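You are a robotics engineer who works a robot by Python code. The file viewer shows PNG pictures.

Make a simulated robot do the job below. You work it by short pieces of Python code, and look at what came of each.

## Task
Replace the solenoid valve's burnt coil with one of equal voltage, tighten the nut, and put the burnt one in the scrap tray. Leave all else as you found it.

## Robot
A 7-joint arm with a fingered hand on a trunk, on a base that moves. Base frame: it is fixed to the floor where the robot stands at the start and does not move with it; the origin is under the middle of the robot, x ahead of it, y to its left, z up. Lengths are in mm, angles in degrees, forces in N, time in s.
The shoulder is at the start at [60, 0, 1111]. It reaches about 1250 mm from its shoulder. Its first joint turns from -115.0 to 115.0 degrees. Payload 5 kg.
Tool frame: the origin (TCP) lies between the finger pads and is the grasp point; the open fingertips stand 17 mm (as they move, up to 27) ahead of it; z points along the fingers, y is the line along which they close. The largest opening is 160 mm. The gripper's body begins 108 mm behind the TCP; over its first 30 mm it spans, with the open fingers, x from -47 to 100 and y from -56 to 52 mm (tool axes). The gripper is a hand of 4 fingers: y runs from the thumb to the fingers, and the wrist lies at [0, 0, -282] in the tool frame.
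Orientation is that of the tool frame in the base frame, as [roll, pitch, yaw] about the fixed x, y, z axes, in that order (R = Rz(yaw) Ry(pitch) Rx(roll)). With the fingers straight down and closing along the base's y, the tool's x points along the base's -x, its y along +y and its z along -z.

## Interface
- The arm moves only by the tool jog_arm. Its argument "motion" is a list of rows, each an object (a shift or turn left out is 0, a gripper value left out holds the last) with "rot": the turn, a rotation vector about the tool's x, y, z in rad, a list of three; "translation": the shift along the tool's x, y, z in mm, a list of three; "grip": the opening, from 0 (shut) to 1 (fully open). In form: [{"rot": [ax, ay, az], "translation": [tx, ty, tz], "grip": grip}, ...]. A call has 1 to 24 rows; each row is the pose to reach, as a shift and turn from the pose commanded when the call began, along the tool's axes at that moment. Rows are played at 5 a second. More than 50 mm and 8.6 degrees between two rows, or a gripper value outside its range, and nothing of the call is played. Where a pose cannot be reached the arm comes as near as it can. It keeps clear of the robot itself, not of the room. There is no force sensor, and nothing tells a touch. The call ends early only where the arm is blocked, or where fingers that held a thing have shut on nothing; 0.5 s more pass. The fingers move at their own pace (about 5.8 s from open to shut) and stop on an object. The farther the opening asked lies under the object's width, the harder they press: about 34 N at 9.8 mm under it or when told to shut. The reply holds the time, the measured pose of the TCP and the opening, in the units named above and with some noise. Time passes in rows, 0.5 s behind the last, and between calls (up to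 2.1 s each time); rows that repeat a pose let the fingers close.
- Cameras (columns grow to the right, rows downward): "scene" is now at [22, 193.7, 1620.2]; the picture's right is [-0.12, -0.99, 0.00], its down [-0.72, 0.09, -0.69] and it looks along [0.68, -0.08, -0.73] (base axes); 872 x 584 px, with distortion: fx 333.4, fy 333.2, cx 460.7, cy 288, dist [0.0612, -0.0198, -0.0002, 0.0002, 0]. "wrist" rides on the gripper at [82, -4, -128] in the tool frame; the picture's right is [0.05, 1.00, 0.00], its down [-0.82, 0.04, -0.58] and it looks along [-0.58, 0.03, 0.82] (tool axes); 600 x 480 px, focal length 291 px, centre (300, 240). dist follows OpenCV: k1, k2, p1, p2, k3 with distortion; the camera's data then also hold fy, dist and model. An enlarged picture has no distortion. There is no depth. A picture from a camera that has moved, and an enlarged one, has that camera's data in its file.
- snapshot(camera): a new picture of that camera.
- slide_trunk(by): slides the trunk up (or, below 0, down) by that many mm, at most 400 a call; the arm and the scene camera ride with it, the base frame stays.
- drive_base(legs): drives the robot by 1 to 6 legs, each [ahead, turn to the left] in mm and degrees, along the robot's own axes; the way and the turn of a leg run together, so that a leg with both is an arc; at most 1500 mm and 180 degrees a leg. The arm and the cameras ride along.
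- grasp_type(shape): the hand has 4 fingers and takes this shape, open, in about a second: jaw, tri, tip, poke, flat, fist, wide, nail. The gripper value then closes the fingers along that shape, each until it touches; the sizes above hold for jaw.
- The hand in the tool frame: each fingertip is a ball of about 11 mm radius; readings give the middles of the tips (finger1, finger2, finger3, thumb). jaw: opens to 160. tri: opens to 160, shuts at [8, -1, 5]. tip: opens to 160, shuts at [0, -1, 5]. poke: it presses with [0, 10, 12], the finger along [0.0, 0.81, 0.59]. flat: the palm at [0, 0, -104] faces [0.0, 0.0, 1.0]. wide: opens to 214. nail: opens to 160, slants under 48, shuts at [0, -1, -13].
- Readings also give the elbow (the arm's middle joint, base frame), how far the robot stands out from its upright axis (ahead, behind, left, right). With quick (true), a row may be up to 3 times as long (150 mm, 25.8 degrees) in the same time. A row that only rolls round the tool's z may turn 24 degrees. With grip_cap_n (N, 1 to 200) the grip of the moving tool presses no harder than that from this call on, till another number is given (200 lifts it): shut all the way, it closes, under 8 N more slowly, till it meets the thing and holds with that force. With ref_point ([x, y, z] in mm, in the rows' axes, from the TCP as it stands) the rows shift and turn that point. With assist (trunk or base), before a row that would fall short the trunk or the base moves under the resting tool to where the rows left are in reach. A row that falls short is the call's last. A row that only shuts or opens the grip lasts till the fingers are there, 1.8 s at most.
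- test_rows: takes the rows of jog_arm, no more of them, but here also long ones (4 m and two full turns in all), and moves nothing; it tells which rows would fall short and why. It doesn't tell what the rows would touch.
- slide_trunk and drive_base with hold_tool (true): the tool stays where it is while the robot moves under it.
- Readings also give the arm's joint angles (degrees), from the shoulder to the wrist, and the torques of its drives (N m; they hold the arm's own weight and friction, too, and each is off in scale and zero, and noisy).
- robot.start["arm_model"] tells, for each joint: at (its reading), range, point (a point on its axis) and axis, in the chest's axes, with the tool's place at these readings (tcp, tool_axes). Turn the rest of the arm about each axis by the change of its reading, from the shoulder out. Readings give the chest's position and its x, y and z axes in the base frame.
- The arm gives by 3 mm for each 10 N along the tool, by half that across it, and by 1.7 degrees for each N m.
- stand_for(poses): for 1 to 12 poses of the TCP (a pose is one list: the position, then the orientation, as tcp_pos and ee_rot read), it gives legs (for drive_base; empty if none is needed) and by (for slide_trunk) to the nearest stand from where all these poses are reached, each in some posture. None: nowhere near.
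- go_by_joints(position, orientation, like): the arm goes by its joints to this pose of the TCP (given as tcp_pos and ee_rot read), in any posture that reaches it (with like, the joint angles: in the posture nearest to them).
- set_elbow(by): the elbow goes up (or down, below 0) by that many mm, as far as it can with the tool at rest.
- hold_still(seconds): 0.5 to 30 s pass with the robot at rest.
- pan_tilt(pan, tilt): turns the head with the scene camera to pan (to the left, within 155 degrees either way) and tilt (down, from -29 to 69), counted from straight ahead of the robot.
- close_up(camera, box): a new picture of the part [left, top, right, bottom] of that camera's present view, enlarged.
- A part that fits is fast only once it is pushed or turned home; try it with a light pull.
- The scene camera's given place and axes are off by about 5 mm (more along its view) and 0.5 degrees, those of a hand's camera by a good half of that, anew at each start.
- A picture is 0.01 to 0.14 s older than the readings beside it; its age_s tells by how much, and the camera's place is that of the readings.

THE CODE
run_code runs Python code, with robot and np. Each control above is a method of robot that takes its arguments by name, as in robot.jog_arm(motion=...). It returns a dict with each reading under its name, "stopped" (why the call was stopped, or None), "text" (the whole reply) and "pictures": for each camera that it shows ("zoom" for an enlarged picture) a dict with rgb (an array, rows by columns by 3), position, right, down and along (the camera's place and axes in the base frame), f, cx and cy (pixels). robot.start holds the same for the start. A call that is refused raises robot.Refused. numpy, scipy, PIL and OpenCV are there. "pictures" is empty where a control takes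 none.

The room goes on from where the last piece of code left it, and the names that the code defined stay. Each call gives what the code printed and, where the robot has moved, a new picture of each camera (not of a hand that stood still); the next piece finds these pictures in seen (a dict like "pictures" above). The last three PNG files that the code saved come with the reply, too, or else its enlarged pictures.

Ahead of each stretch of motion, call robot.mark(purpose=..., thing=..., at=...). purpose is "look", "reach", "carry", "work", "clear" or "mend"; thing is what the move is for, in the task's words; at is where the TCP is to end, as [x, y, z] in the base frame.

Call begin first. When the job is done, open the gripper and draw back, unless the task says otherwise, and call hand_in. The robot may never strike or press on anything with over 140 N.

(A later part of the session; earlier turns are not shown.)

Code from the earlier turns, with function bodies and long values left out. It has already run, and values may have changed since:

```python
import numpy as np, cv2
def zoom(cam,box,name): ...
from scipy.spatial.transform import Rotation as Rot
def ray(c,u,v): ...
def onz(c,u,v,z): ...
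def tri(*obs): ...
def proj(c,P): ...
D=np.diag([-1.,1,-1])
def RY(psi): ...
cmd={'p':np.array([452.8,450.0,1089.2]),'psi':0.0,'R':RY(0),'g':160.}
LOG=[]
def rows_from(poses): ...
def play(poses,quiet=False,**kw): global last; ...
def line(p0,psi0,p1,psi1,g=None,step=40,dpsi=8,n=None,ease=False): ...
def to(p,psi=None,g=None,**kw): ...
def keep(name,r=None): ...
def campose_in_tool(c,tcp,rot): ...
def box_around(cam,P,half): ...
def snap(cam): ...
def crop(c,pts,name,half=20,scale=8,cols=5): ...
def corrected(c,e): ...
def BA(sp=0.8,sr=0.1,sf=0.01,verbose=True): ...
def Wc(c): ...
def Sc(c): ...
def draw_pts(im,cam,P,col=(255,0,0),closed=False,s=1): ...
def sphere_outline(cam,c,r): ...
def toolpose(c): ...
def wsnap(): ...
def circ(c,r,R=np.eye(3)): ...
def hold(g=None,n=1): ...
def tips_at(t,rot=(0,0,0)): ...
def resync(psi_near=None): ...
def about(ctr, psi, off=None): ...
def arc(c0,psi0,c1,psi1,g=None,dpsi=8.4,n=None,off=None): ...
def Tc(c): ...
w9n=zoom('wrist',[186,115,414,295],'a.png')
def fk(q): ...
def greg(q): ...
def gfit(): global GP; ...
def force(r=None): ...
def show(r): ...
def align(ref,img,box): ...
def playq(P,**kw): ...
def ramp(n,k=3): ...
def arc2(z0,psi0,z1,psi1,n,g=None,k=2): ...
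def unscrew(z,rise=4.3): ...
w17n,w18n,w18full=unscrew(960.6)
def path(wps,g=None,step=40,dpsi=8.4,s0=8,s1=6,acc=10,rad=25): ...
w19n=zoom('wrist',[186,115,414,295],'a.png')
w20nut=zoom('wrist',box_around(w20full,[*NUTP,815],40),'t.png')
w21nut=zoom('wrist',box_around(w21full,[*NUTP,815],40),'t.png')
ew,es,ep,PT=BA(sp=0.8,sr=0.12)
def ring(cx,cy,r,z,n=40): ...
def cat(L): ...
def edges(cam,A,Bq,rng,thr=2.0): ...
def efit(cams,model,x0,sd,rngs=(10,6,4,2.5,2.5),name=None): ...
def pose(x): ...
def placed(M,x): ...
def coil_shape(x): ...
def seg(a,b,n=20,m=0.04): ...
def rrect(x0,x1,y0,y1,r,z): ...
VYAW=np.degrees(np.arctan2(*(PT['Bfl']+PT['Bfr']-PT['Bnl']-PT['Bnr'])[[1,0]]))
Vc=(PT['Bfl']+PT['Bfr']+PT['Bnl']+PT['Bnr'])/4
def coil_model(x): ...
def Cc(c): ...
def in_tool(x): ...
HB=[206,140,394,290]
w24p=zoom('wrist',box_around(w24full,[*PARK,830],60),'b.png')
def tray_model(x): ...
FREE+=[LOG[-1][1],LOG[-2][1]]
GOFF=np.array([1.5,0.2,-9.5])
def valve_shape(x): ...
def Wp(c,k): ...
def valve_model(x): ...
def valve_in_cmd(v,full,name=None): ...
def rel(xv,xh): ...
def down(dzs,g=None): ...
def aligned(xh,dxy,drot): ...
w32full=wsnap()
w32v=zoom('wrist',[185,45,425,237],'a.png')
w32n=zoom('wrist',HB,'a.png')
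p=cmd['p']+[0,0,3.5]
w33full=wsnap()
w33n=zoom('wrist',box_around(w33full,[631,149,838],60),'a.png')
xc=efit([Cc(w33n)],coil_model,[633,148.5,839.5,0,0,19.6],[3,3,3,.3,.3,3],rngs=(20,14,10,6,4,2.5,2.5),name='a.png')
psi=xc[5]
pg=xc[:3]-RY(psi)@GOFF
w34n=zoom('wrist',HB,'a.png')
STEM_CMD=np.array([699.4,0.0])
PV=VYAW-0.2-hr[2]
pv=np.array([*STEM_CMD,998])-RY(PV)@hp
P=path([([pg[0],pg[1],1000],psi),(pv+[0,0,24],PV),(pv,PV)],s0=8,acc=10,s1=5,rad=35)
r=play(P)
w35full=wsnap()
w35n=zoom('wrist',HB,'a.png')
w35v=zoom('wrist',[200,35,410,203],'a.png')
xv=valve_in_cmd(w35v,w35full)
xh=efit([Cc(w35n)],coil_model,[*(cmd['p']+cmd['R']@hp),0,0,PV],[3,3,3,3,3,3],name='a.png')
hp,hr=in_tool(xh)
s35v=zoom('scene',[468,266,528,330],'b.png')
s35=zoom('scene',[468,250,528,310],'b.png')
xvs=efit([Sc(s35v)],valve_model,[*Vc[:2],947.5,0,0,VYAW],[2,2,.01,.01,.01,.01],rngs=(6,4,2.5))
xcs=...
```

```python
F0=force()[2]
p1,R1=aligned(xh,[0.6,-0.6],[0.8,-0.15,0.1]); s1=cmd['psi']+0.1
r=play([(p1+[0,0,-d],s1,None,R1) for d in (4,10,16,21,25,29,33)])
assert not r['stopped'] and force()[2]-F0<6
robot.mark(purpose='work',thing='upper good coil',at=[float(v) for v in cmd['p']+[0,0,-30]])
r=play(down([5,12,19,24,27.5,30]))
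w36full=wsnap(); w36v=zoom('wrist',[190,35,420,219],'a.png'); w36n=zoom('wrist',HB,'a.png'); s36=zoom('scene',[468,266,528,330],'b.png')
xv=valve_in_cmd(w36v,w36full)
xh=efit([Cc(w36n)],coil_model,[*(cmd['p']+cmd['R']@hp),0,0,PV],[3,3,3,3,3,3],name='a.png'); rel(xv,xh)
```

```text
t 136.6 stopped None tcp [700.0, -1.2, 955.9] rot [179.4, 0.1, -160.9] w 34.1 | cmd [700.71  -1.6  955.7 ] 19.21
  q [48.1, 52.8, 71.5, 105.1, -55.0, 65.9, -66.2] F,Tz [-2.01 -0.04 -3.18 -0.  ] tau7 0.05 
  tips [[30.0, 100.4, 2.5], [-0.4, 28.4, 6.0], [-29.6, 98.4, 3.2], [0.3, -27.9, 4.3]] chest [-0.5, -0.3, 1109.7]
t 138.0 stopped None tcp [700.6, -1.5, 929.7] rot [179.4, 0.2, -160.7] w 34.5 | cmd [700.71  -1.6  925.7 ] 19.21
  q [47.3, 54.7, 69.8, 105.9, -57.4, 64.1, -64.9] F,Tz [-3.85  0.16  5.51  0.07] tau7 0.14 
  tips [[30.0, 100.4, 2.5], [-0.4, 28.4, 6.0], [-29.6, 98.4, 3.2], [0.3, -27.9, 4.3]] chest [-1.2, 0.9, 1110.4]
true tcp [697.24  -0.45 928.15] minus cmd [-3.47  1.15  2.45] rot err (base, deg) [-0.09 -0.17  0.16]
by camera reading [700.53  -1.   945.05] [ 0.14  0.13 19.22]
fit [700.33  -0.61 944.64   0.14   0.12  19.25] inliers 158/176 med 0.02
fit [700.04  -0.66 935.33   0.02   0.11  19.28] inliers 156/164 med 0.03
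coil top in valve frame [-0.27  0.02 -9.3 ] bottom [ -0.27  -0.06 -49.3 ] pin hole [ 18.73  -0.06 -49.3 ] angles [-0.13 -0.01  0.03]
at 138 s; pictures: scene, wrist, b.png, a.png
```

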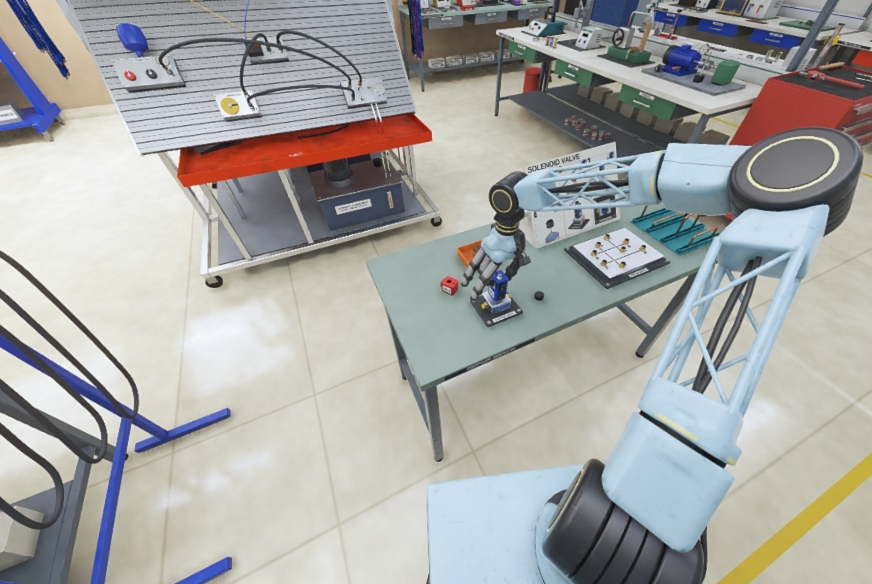

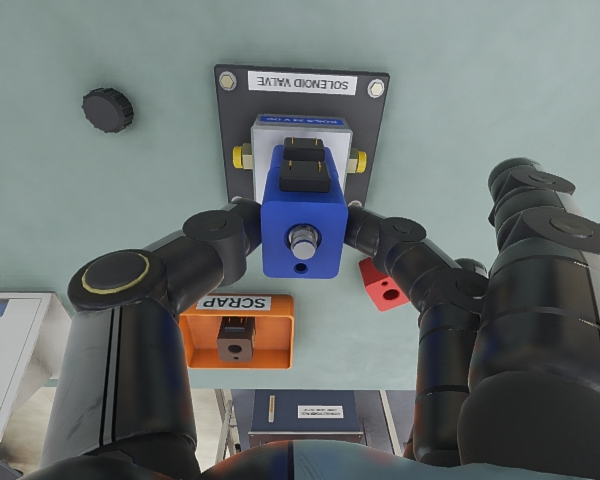

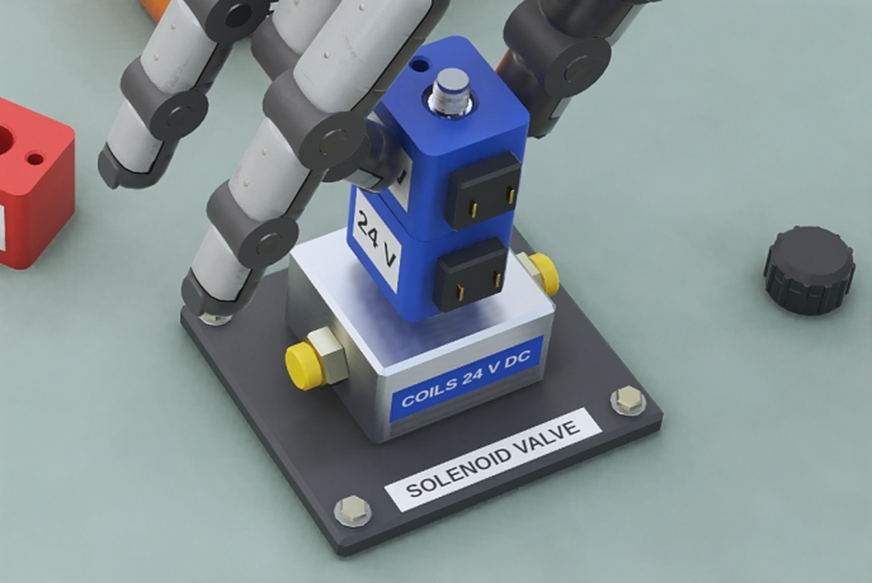

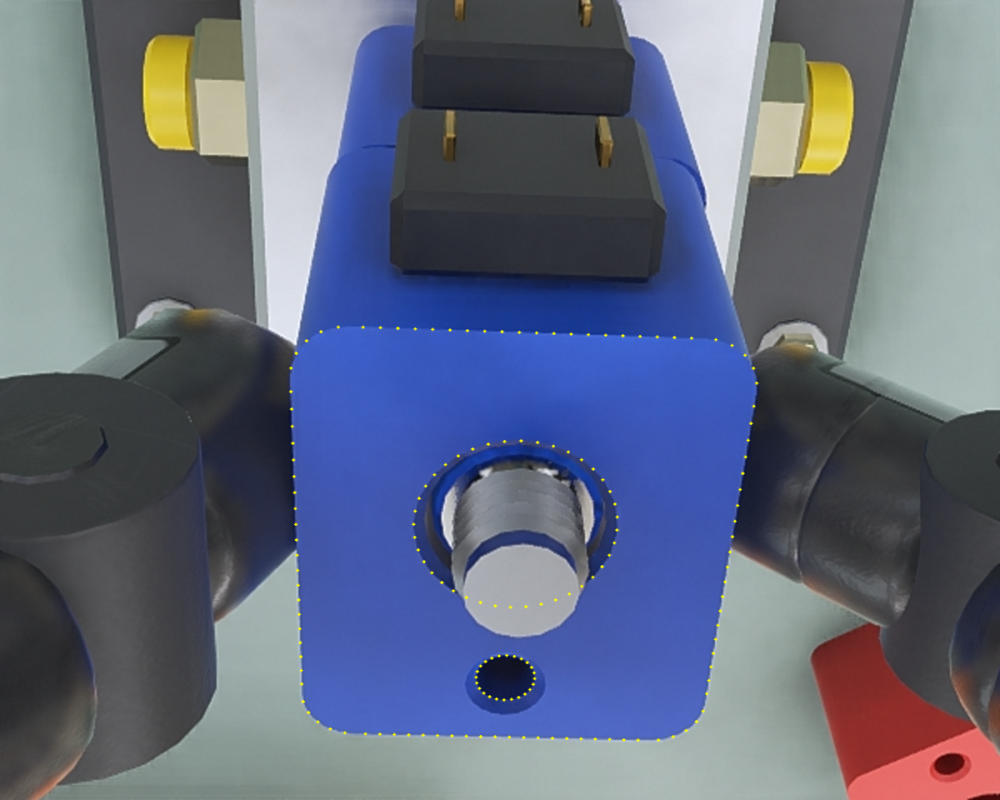

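```python
p=cmd['p']+[-0.6,0,3.0]
robot.mark(purpose='clear',thing='upper good coil',at=[float(v) for v in p+[0,0,62]])
r=play([(p,cmd['psi'],None,cmd['R']),(p,cmd['psi'],56,cmd['R'])]+[(p+[0,0,d],s,75) for d,s in ((8,19.3),(24,19.3),(46,21),(62,26))],quiet=True)
r=robot.grasp_type(shape='tri'); last=r; cmd['g']=160
NUTP=np.array([722.4,-149.5]); B=np.array([-2.4,0.0,-0.6]); NOFF=np.array([9.5,-0.3,0])
robot.mark(purpose='reach',thing='nut',at=[float(v) for v in about([*NUTP,818.5],95)])
P=path([(about([*NUTP,985],90),90),(about([*NUTP,850],95),95)],g=52,s0=8,acc=10,s1=8,rad=25)
print(len(P),[[*p[0].round(0).tolist(),round(p[1])] for p in P]); print(robot.test_rows(motion=rows_from(P))['text'])
r=play(P); 
if r['stopped']: resync()
else: FREE.append(LOG[-1][1]); gfit()
w37full=wsnap(); w37n=zoom('wrist',box_around(w37full,[*NUTP,815],50),'a.png')
s37=zoom('scene',[468,266,528,330],'b.png')
```

```text
15 [[701.0, -5.0, 991.0, 28], [702.0, -12.0, 990.0, 31], [704.0, -24.0, 990.0, 36], [707.0, -40.0, 989.0, 44], [710.0, -57.0, 989.0, 51], [713.0, -73.0, 988.0, 59], [716.0, -90.0, 987.0, 67], [719.0, -106.0, 987.0, 74], [722.0, -123.0, 985.0, 82], [724.0, -138.0, 971.0, 90], [724.0, -140.0, 935.0, 92], [724.0, -140.0, 900.0, 93], [724.0, -140.0, 874.0, 94], [724.0, -140.0, 858.0, 95], [724.0, -140.0, 851.0, 95]]
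every row is in reach
fingertips at the last pose, as now bent (base frame): [[637.0, -178.0, 843.0], [635.0, -148.0, 844.0], [600.0, -121.0, 864.0], [812.0, -132.0, 846.0]]
t 145.5 stopped None tcp [724.4, -140.4, 850.4] rot [180.0, 0.0, -84.9] w 51.6 | cmd [ 723.67 -140.06  850.6 ] 95.0
  q [57.8, 71.4, 75.2, 100.8, -73.7, 72.6, -147.0] F,Tz [-0.36  0.26 -1.41  0.02] tau7 0.09 
  tips [[29.5, 36.4, 6.6], [-0.3, 35.5, 5.7], [-30.2, 124.8, -14.6], [-0.2, -38.6, 3.3]] chest [-0.8, 0.9, 1110.1]
true tcp [ 723.22 -141.18  851.04] minus cmd [-0.45 -1.12  0.44] rot err (base, deg) [0.   0.15 0.17]
at 146 s; pictures: scene, wrist, a.png, b.png
```

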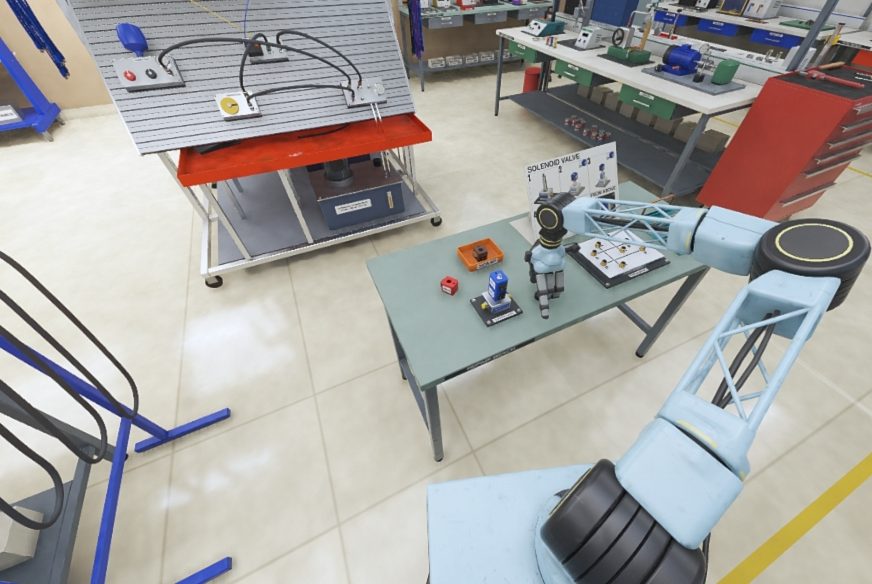

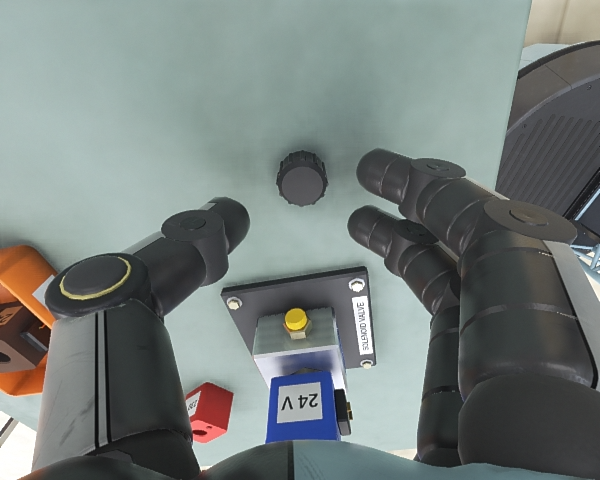

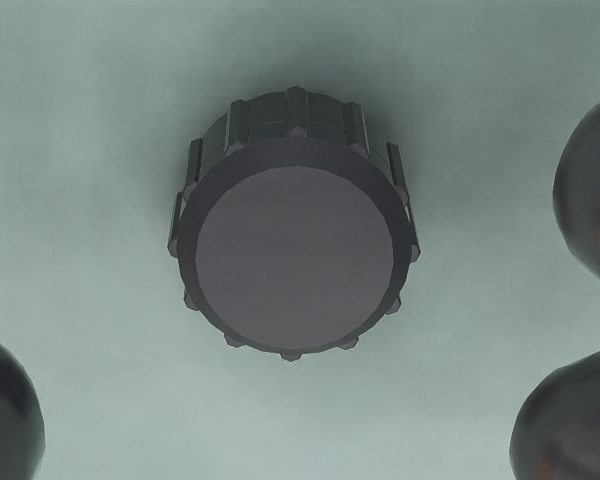

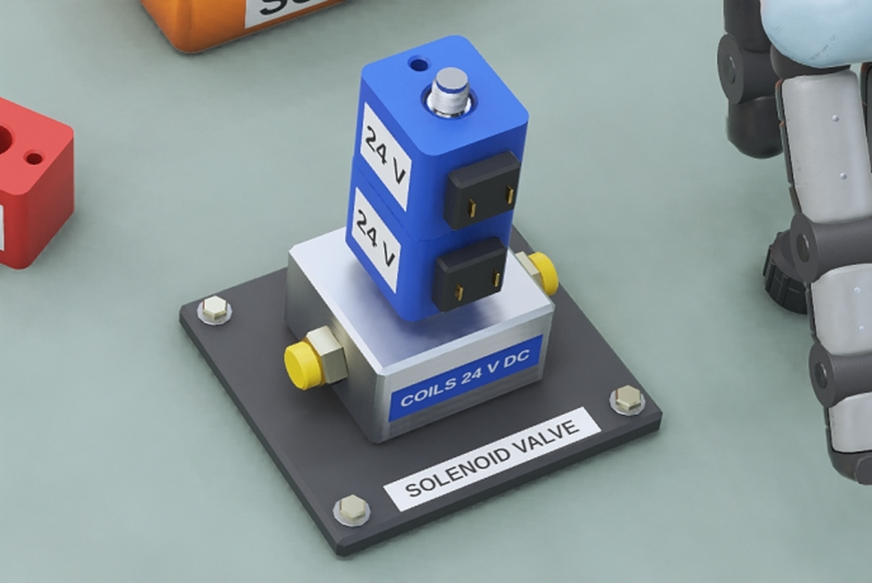

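```python
def arcm(r,z,a0,a1,n):
    t=np.radians(np.linspace(a0,a1,n));f=lambda t:np.stack([r*np.cos(t),r*np.sin(t),0*t+z],1);return f(t),f(t+.01)
def nut_shape(x): return placed(cat([ring(0,0,x[6],0,72),arcm(x[7],x[8],80,280,50),arcm(x[7],x[9],130,230,24)]),x)
xn=efit([Wp(w20nut,'w20'),Wp(w21nut,'w21')],nut_shape,[*PT['nut2'],0,0,55,12,14.5,-2.5,-20],[1,1,1,.01,.01,.01,1,1,1,1],rngs=(8,5,3,2.5),name='a.png')
p0=onz(Cc(w37n),294,259,819.5)
xn1=efit([Cc(w37n)],nut_shape,[*p0,0,0,95,xn[6]/1.004,xn[7]/1.004,xn[8],-20],[2,2,2,.05,.05,.01,.001,1,1,1],rngs=(8,5,3,2.5),name='b.png'); print(in_tool(xn1))
NS=xn1[6:].copy()
def nut_model(x): return nut_shape([*x,*NS])
for nm,v in (('w9n',w9n),('w18n',w18n),('w19n',w19n)):
    x=efit([Cc(v)],nut_model,[*onz(Cc(v),*((299,264) if nm=='w9n' else (305,260)),cmd['p'][2]+1),0,0,95],[2,2,2,3,3,.01],rngs=(8,5,3,2.5),name='c.png'); print(nm,in_tool(x))
```

```text
fit [ 722.52 -149.3   819.35   -0.     -0.     55.     11.99   14.48   -2.95
  -19.72] inliers 260/292 med 0.24
fit [ 723.61 -149.36  819.89   -0.     -0.     95.     11.94   14.42   -3.06
  -19.5 ] inliers 134/146 med 0.24
(array([ 9.25,  0.87, 30.71]), array([-0., -0.,  0.]))
fit [ 725.38 -149.9   853.36   -0.42   -0.59   95.  ] inliers 114/146 med 0.23
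w9n (array([ 9.94, -0.85, -2.76]), array([-0.42, -0.59,  0.  ]))
fit [ 724.11 -150.12  852.21   -2.93   -0.39   95.  ] inliers 105/146 med 0.21
w18n (array([10.05,  0.44, -1.61]), array([-2.93, -0.39, -0.  ]))
fit [ 724.21 -150.04  852.04   -2.47   -0.54   95.  ] inliers 110/146 med 0.21
w19n (array([ 9.99,  0.34, -1.44]), array([-2.47, -0.54, -0.  ]))
at 146 s; pictures: a.png, b.png, c.png
```

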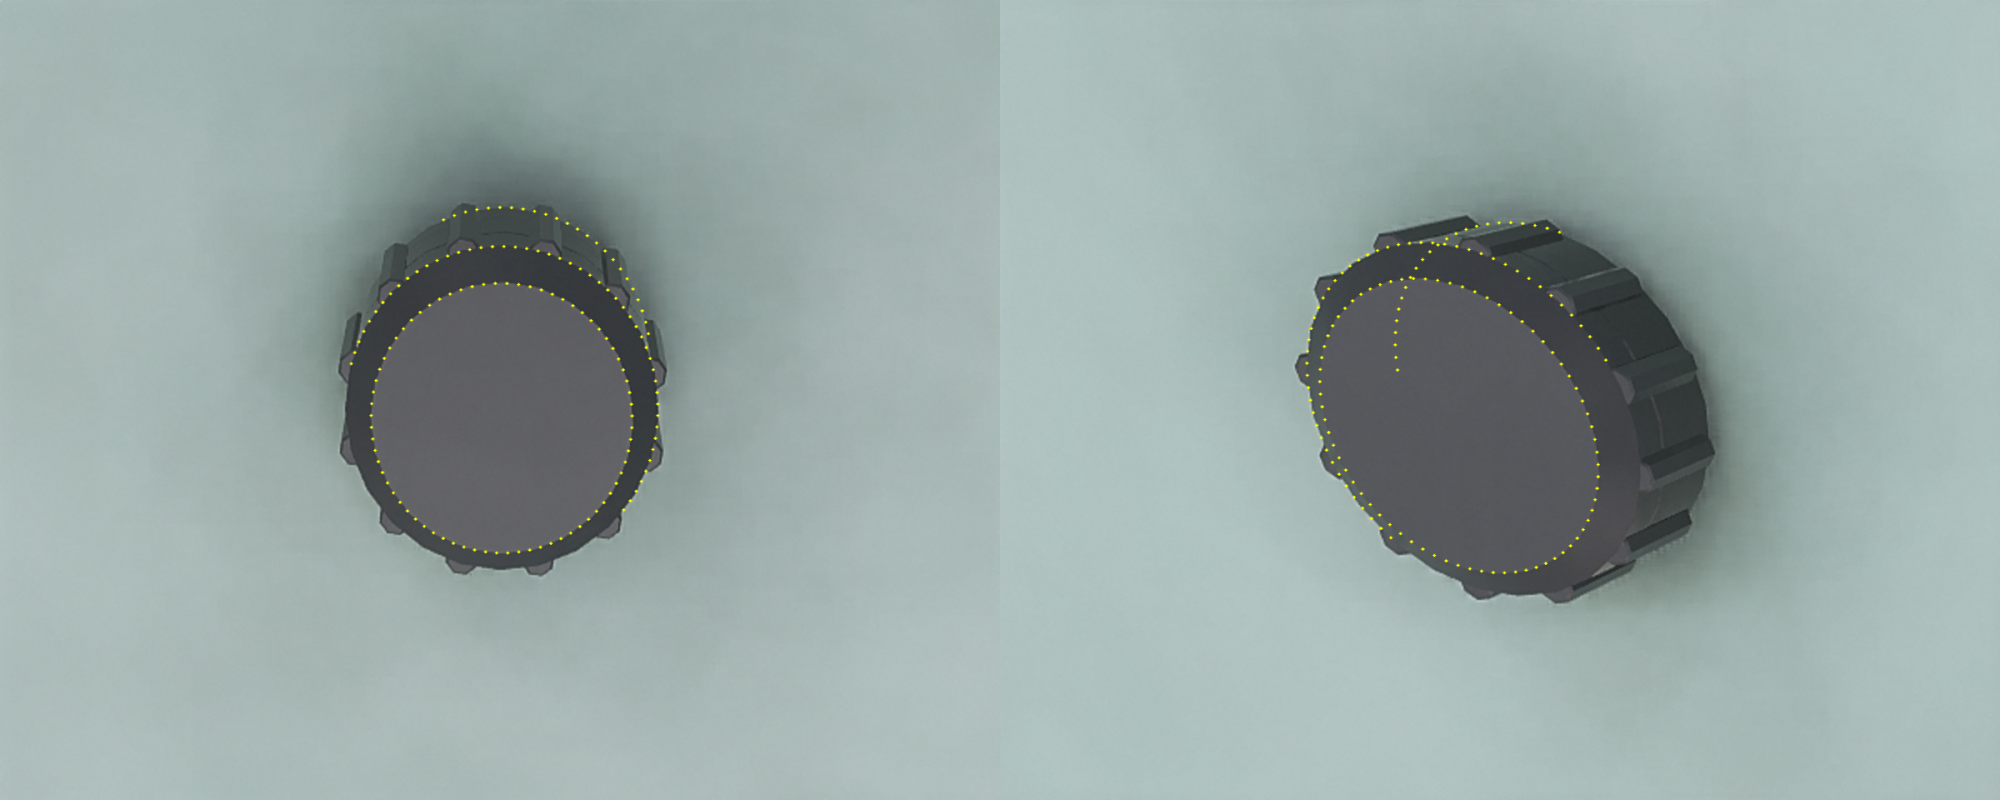

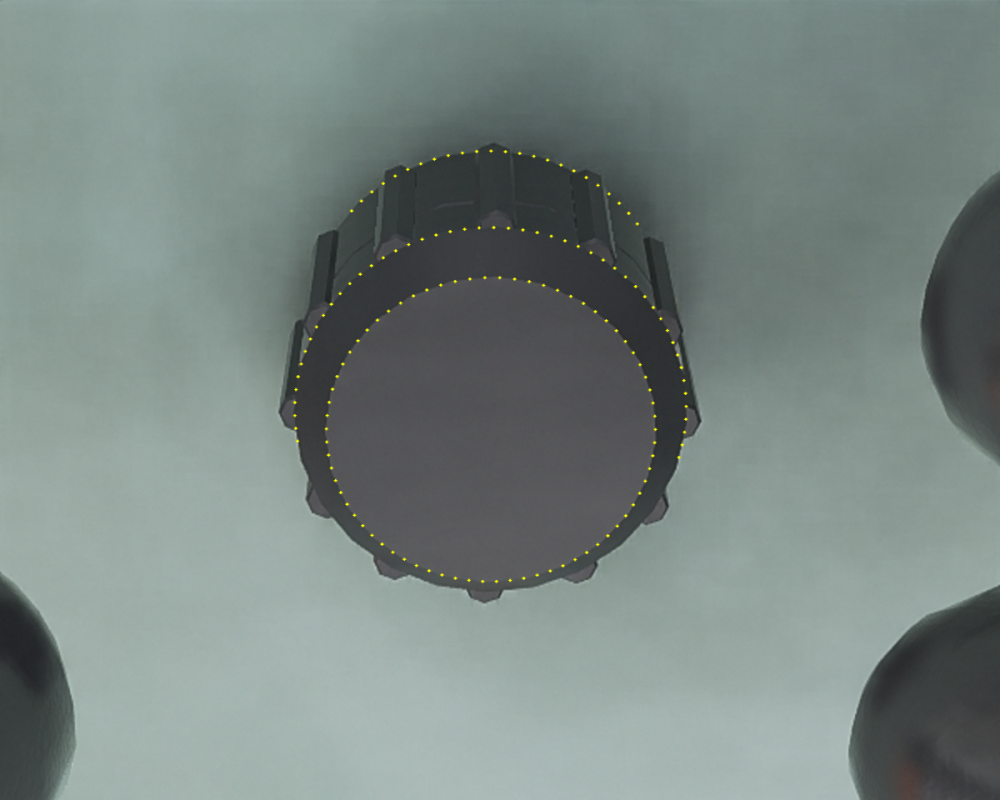

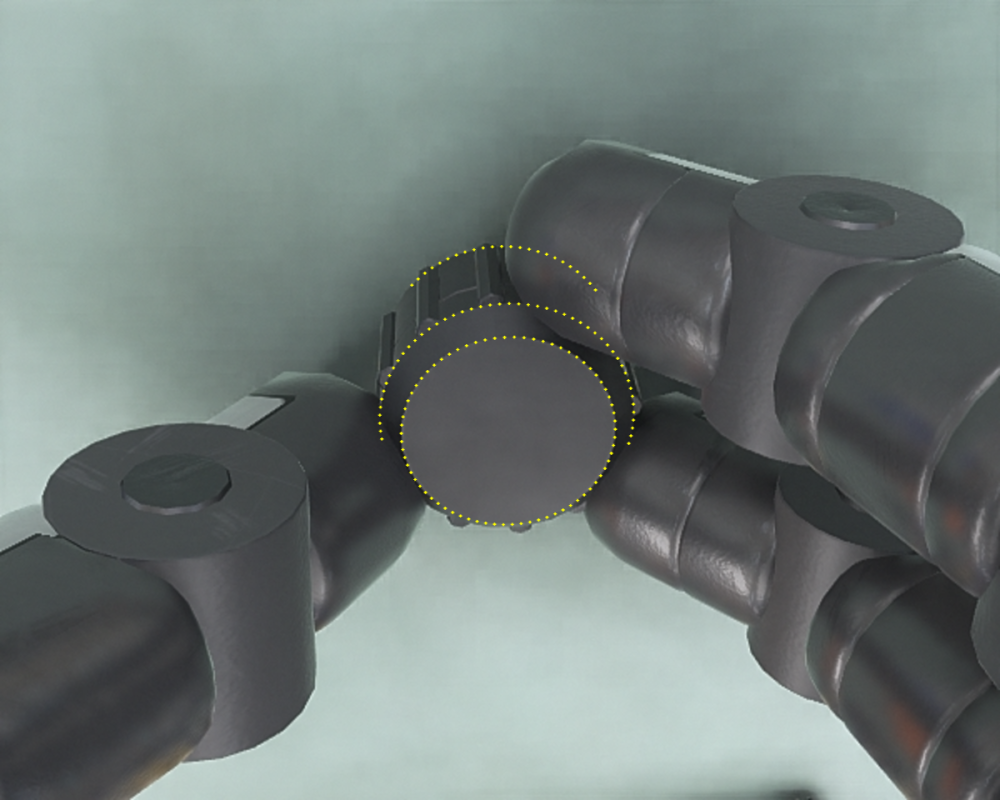

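```python
pg=xn1[:3]-RY(95)@[9.8,-0.3,-1.5]; print(pg)
r=play(to(pg,95,g=44,n=4,ease=True)+[(pg,95,0)])
NB=[216,135,384,269]
w38n=zoom('wrist',NB,'a.png')
xh=efit([Cc(w38n)],nut_model,[*(cmd['p']+cmd['R']@[10,0,-2]),-1,0,95],[2,2,2,3,3,.01],rngs=(12,8,5,3,2.5),name='a.png'); hp,hr=in_tool(xh); print(hp,hr)
assert not r['stopped'] and 14<r['width']<21 and abs(hr[:2]).max()<5
pv=np.array([699.5,-0.5,978])-RY(95)@hp
robot.mark(purpose='carry',thing='nut',at=[float(pv[0]),float(pv[1]),float(pv[2]-14)])
P=path([([pg[0],pg[1],985],95),(pv+[0,0,20],95),(pv,95)],s0=8,acc=10,s1=5,rad=35)
print(len(P),[[*p[0].round(0).tolist(),round(p[1])] for p in P]); r=play(P)
if r['stopped']: resync()
w39full=wsnap(); w39n=zoom('wrist',NB,'b.png'); w39v=zoom('wrist',[180,15,420,207],'c.png')
xv=valve_in_cmd(w39v,w39full,'c.png')
xh=efit([Cc(w39n)],nut_model,[*(cmd['p']+cmd['R']@hp),*hr[:2],95],[2,2,2,3,3,.01],rngs=(8,5,3,2.5),name='b.png'); hp,hr=in_tool(xh); print(hp,hr)
```

```text
[ 722.46 -139.62  818.39]
t 148.8 stopped None tcp [722.9, -139.5, 818.8] rot [180.0, 0.1, -85.0] w 18.6 | cmd [ 722.46 -139.62  818.39] 95
  q [57.3, 73.4, 73.2, 101.0, -76.1, 70.9, -146.1] F,Tz [ 0.31  0.04 -1.38  0.01] tau7 0.08 
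  tips [[29.9, 15.3, 5.6], [-0.4, 21.5, 6.1], [-30.0, 113.2, -4.3], [-0.3, -18.6, 3.3]] chest [-0.7, 0.8, 1110.7]
fit [ 721.2  -151.45  824.19   -6.07   -0.37   95.  ] inliers 93/146 med 0.46
[11.68  2.28 -5.8 ] [-6.07 -0.37  0.  ]
Traceback (most recent call last):
  File "code58", line 7, in <module>
    assert not r['stopped'] and 14<r['width']<21 and abs(hr[:2]).max()<5
           ^^^^^^^^^^^^^^^^^^^^^^^^^^^^^^^^^^^^^^^^^^^^^^^^^^^^^^^^^^^^^
AssertionError
at 149 s; pictures: scene, wrist, a.png
```

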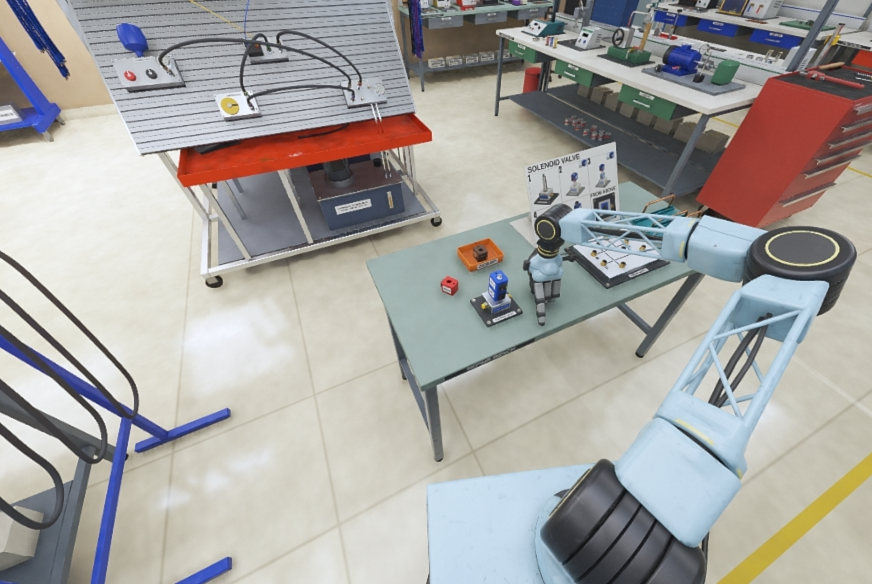

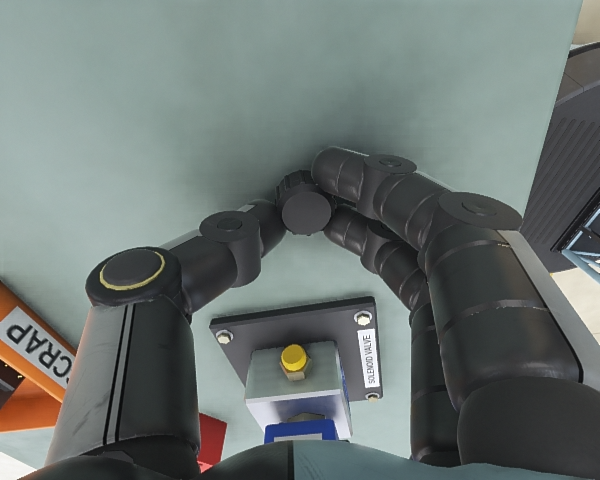

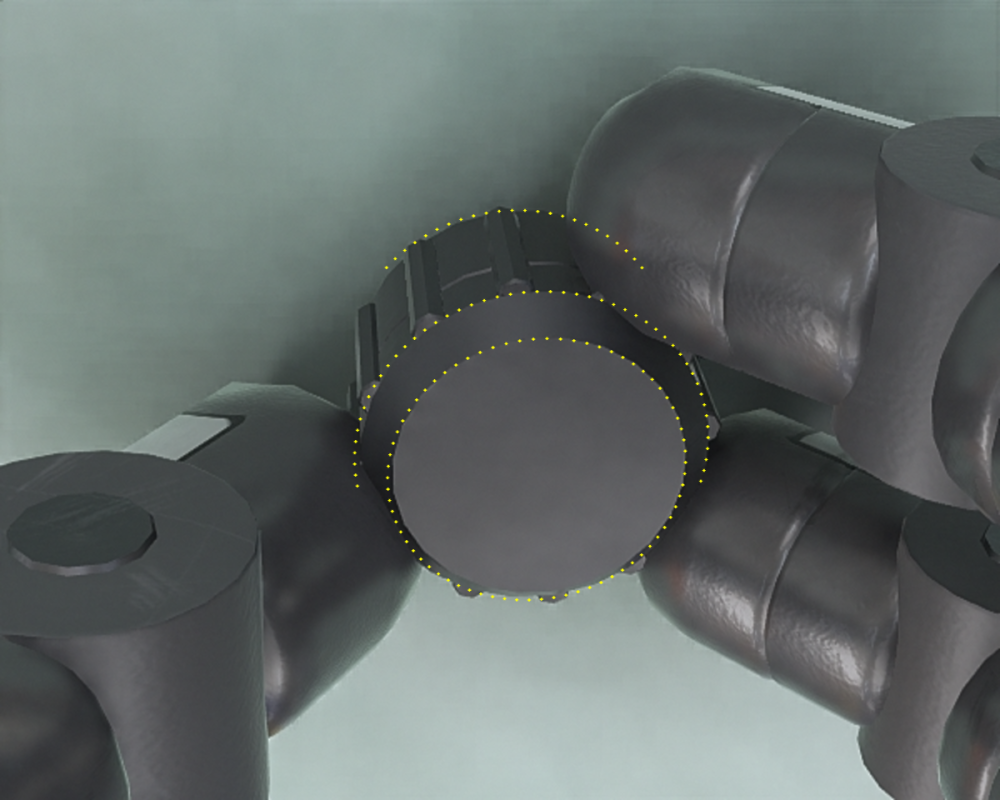

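```python
def nut_model(x): return placed(cat([ring(0,0,NS[0],0,72),arcm(NS[1],NS[2],80,115,10),arcm(NS[1],NS[2],155,262,36),arcm(NS[1],NS[3],168,232,24)]),x)
NB=[245,155,365,251]
w38n=zoom('wrist',NB,'a.png')
for init in ([10.3,2.8,-2.5,-6,0],[10.3,2.8,-2.5,-7,2],[10,2.6,-2,-5,1]):
    xh=efit([Cc(w38n)],nut_model,[*(cmd['p']+cmd['R']@init[:3]),*init[3:],95],[2,2,2,3,3,.01],rngs=(8,5,3,2.5,2.5),name='a.png'); hp,hr=in_tool(xh); print(hp,hr)
```

```text
fit [ 720.78 -150.28  821.43   -4.69    0.13   95.  ] inliers 123/142 med 0.25
[10.47  2.6  -3.05] [-4.69  0.13  0.  ]
fit [ 720.78 -150.28  821.43   -4.69    0.13   95.  ] inliers 123/142 med 0.25
[10.47  2.6  -3.05] [-4.69  0.13  0.  ]
fit [ 720.78 -150.28  821.43   -4.68    0.13   95.  ] inliers 123/142 med 0.25
[10.47  2.6  -3.05] [-4.68  0.13  0.  ]
at 149 s; pictures: a.png
```

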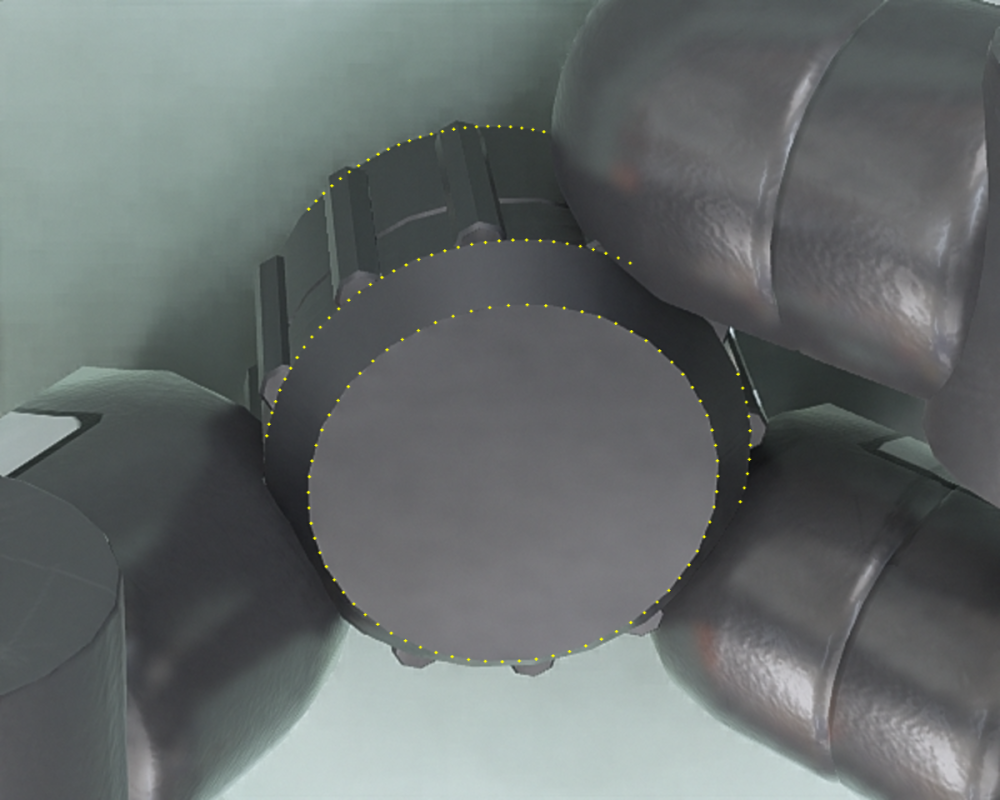

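```python
def RT(psi,tilt): return Rot.from_euler('z',psi,degrees=True).as_matrix()@Rot.from_euler('xy',tilt,degrees=True).as_matrix().T@D
TILT=hr[:2].copy()
pv=np.array([699.5,-0.5,978])-RT(95,TILT)@hp
robot.mark(purpose='carry',thing='nut',at=[float(pv[0]),float(pv[1]),float(pv[2]-14)])
P=path([([pg[0],pg[1],985],95),(pv+[0,0,20],95),(pv,95)],s0=8,acc=10,s1=5,rad=35)
P=[(p,s,None,RT(s,TILT*np.clip((i-1)/(len(P)-4),0,1))) for i,(p,s,_) in enumerate(P)]
print(len(P),[[*p[0].round(0).tolist(),round(p[1])] for p in P]); r=play(P)
if r['stopped']: resync()
w39full=wsnap(); w39n=zoom('wrist',NB,'b.png'); w39v=zoom('wrist',box_around(w39full,[697,0,830],100),'c.png')
xv=valve_in_cmd(w39v,w39full,'c.png')
def nut_fit(v,name=None):
    e=Rot.from_matrix(cmd['R']@D@Rot.from_euler('xy',hr[:2],degrees=True).as_matrix()).as_euler('xyz',degrees=True)
    return efit([Cc(v)],nut_model,[*(cmd['p']+cmd['R']@hp),*e],[2,2,2,3,3,.01],rngs=(10,8,5,3,2.5,2.5),name=name)
xh=nut_fit(w39n,'b.png'); hp,hr=in_tool(xh); print(hp,hr)
def reln(xv,xh):
    pv,Rv=pose(xv);ph,Rh=pose(xh); print('nut top - stud (base axes)',ph-pv,'bottom',ph+Rh@[0,0,-20]-pv,'axis diff deg',np.degrees(Rh[:,2]-Rv[:,2]))
reln(xv,xh)
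s39=zoom('scene',[468,250,528,310],'a.png')
```

```text
12 [[722.0, -140.0, 826.0, 95], [722.0, -140.0, 843.0, 95], [722.0, -140.0, 870.0, 95], [722.0, -140.0, 907.0, 95], [722.0, -140.0, 946.0, 95], [721.0, -127.0, 980.0, 95], [715.0, -90.0, 988.0, 95], [710.0, -52.0, 991.0, 95], [705.0, -19.0, 993.0, 95], [702.0, 5.0, 991.0, 95], [701.0, 10.0, 980.0, 95], [701.0, 10.0, 975.0, 95]]
t 151.7 stopped None tcp [699.7, 11.1, 974.3] rot [175.3, 0.2, -85.1] w 18.5 | cmd [700.92  10.14 974.77] 95.0
  q [47.6, 62.9, 81.8, 100.7, -60.8, 81.2, -137.1] F,Tz [ 3.8   0.24 -0.25 -0.01] tau7 0.06 
  tips [[30.4, 14.1, 4.5], [-0.4, 21.5, 6.1], [-30.1, 93.1, 4.7], [-0.3, -20.5, 2.4]] chest [0.3, 0.2, 1111.2]
true tcp [700.65  10.14 973.7 ] minus cmd [-0.27 -0.   -1.07] rot err (base, deg) [ 0.04  0.15 -0.04]
by camera reading [697.36   0.16 948.57] [-0.09 -0.13 19.43]
fit [698.6   -1.52 948.59  -0.1   -0.13  19.47] inliers 147/176 med 0.04
fit [699.93  -0.44 977.73   0.71  -0.17  95.  ] inliers 132/142 med 0.25
[10.45  2.14 -2.82] [-3.97 -0.04  0.01]
nut top - stud (base axes) [ 1.33  1.08 29.14] bottom [1.08 1.12 9.15] axis diff deg [ 0.88 -0.16 -0.  ]
at 152 s; pictures: scene, wrist, c.png, b.png, a.png
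```

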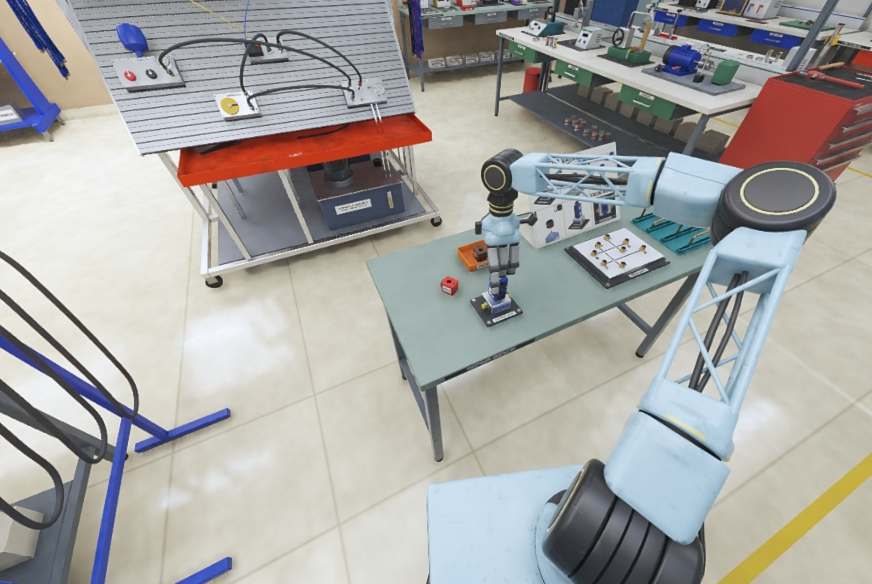

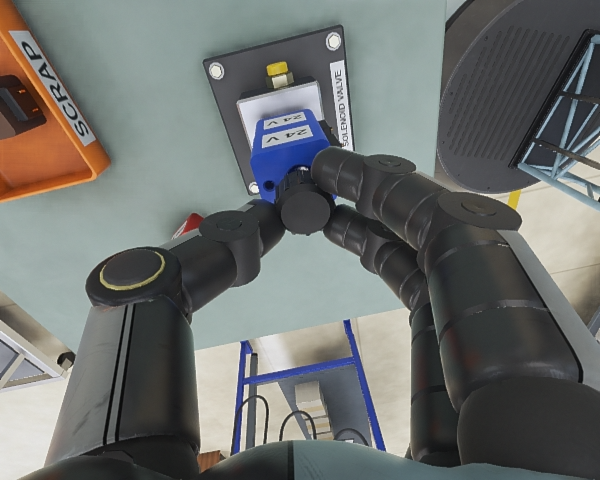

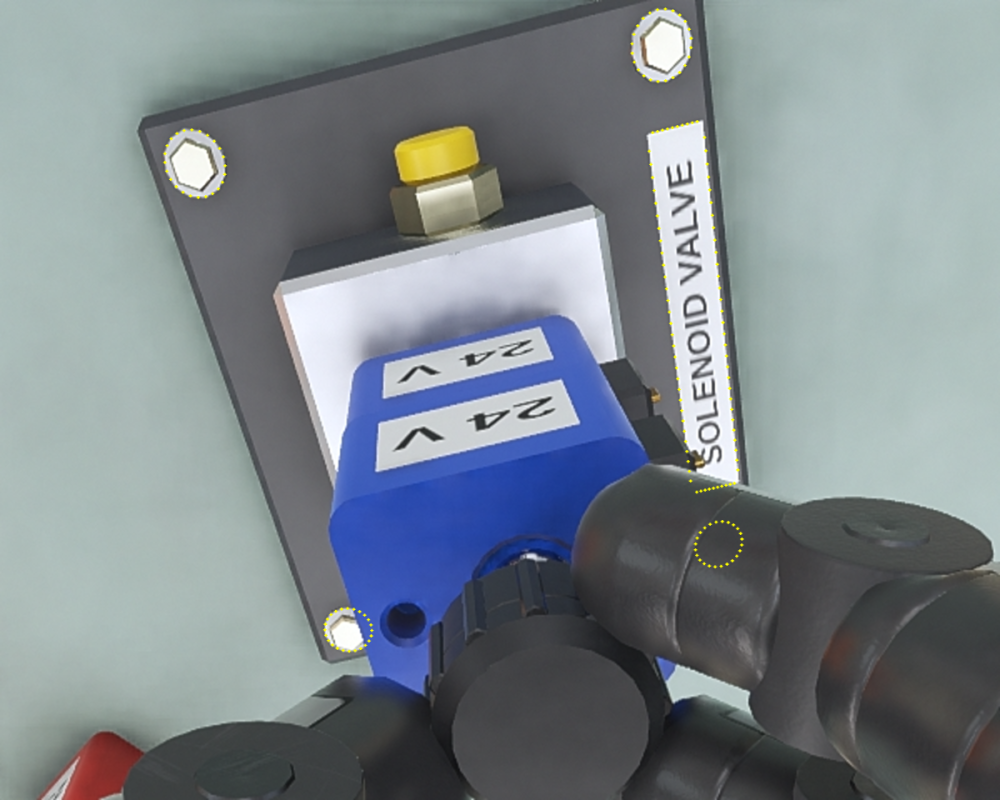

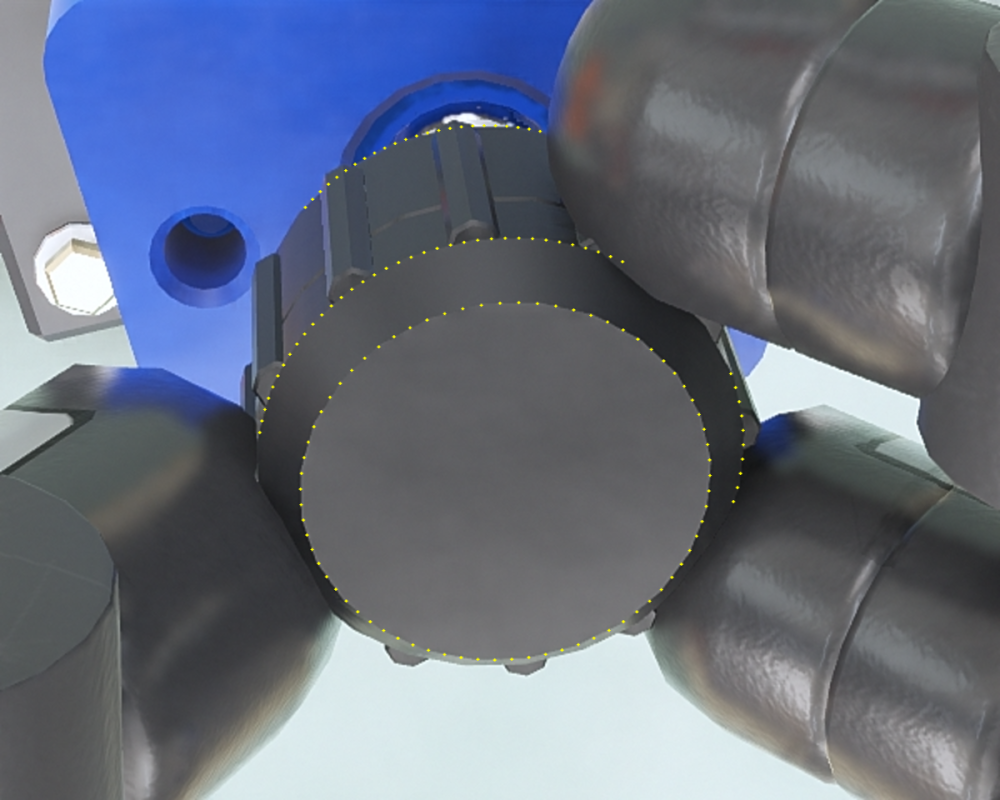

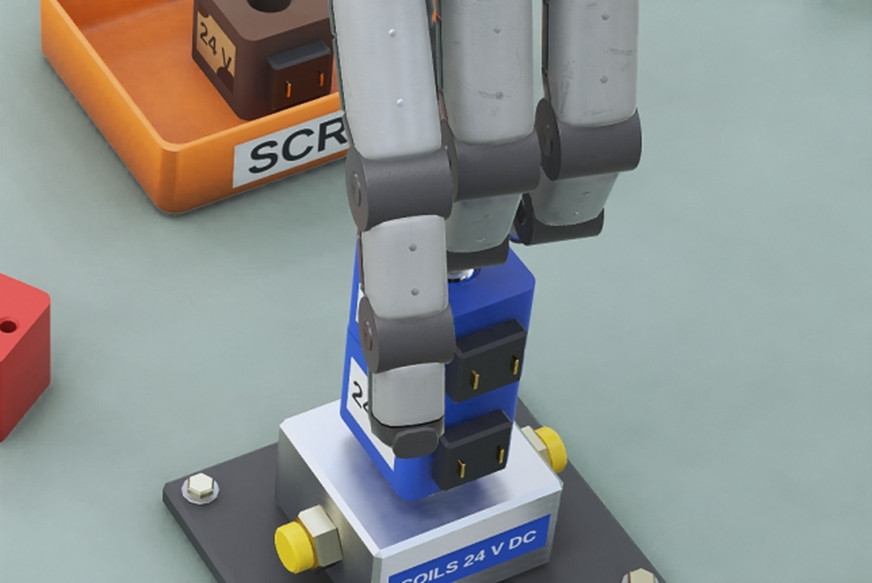

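```python
FREE.append(LOG[-1][1]); print(gfit().std(0),GP, force())
TILT=hr[:2].copy(); AX=xv[:2].copy(); HP=hp.copy()
def nutpose(z,psi,g=None,tilt=None,off=None,ax=None):
    R=RT(psi,TILT if tilt is None else tilt); return (np.array([*(AX if ax is None else ax),z])-R@(HP if off is None else off),psi,g,R)
r=play([nutpose(z,95) for z in (974,971,968.5,966.5,964.5,962.8)])
w40full=wsnap(); w40n=zoom('wrist',NB,'b.png'); w40v=zoom('wrist',box_around(w40full,[697,0,830],100),'c.png')
xv=valve_in_cmd(w40v,w40full)
xh=nut_fit(w40n,'b.png'); hp,hr=in_tool(xh); print(hp,hr); reln(xv,xh)
```

```text
[0.35 0.54 0.43 0.24 0.05 0.07 0.03] [ 5.94  4.13  0.16  0.02  0.06 -0.64  1.04  0.44 -0.44  0.04 -0.1   0.07] [ 0.07 -0.03 -0.13 -0.02]
t 153.3 stopped None tcp [699.6, 10.3, 960.4] rot [176.1, 0.1, -85.2] w 17.8 | cmd [699.62   9.06 959.83] 95
  q [47.9, 63.2, 81.0, 102.0, -62.1, 79.4, -136.6] F,Tz [0.47 1.91 2.96 0.04] tau7 0.11 
  tips [[30.4, 14.1, 4.5], [-0.4, 21.5, 6.1], [-30.1, 94.6, 5.0], [-0.3, -20.5, 2.4]] chest [-0.0, 0.3, 1111.2]
true tcp [697.17  10.49 959.68] minus cmd [-2.45  1.43 -0.16] rot err (base, deg) [ 0.14  0.07 -0.01]
by camera reading [699.47  -1.28 947.68] [-0.15 -0.02 19.39]
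fit [698.55  -1.22 947.36  -0.15  -0.02  19.45] inliers 137/176 med 0.01
fit [698.58  -1.34 962.94  -0.08   0.1   95.  ] inliers 132/142 med 0.25
[10.27  2.16 -2.96] [-4.06  0.05 -0.01]
nut top - stud (base axes) [ 0.03 -0.12 15.58] bottom [ 0.06 -0.15 -4.42] axis diff deg [-0.03 -0.05  0.  ]
at 153 s; pictures: scene, wrist, c.png, b.png
```

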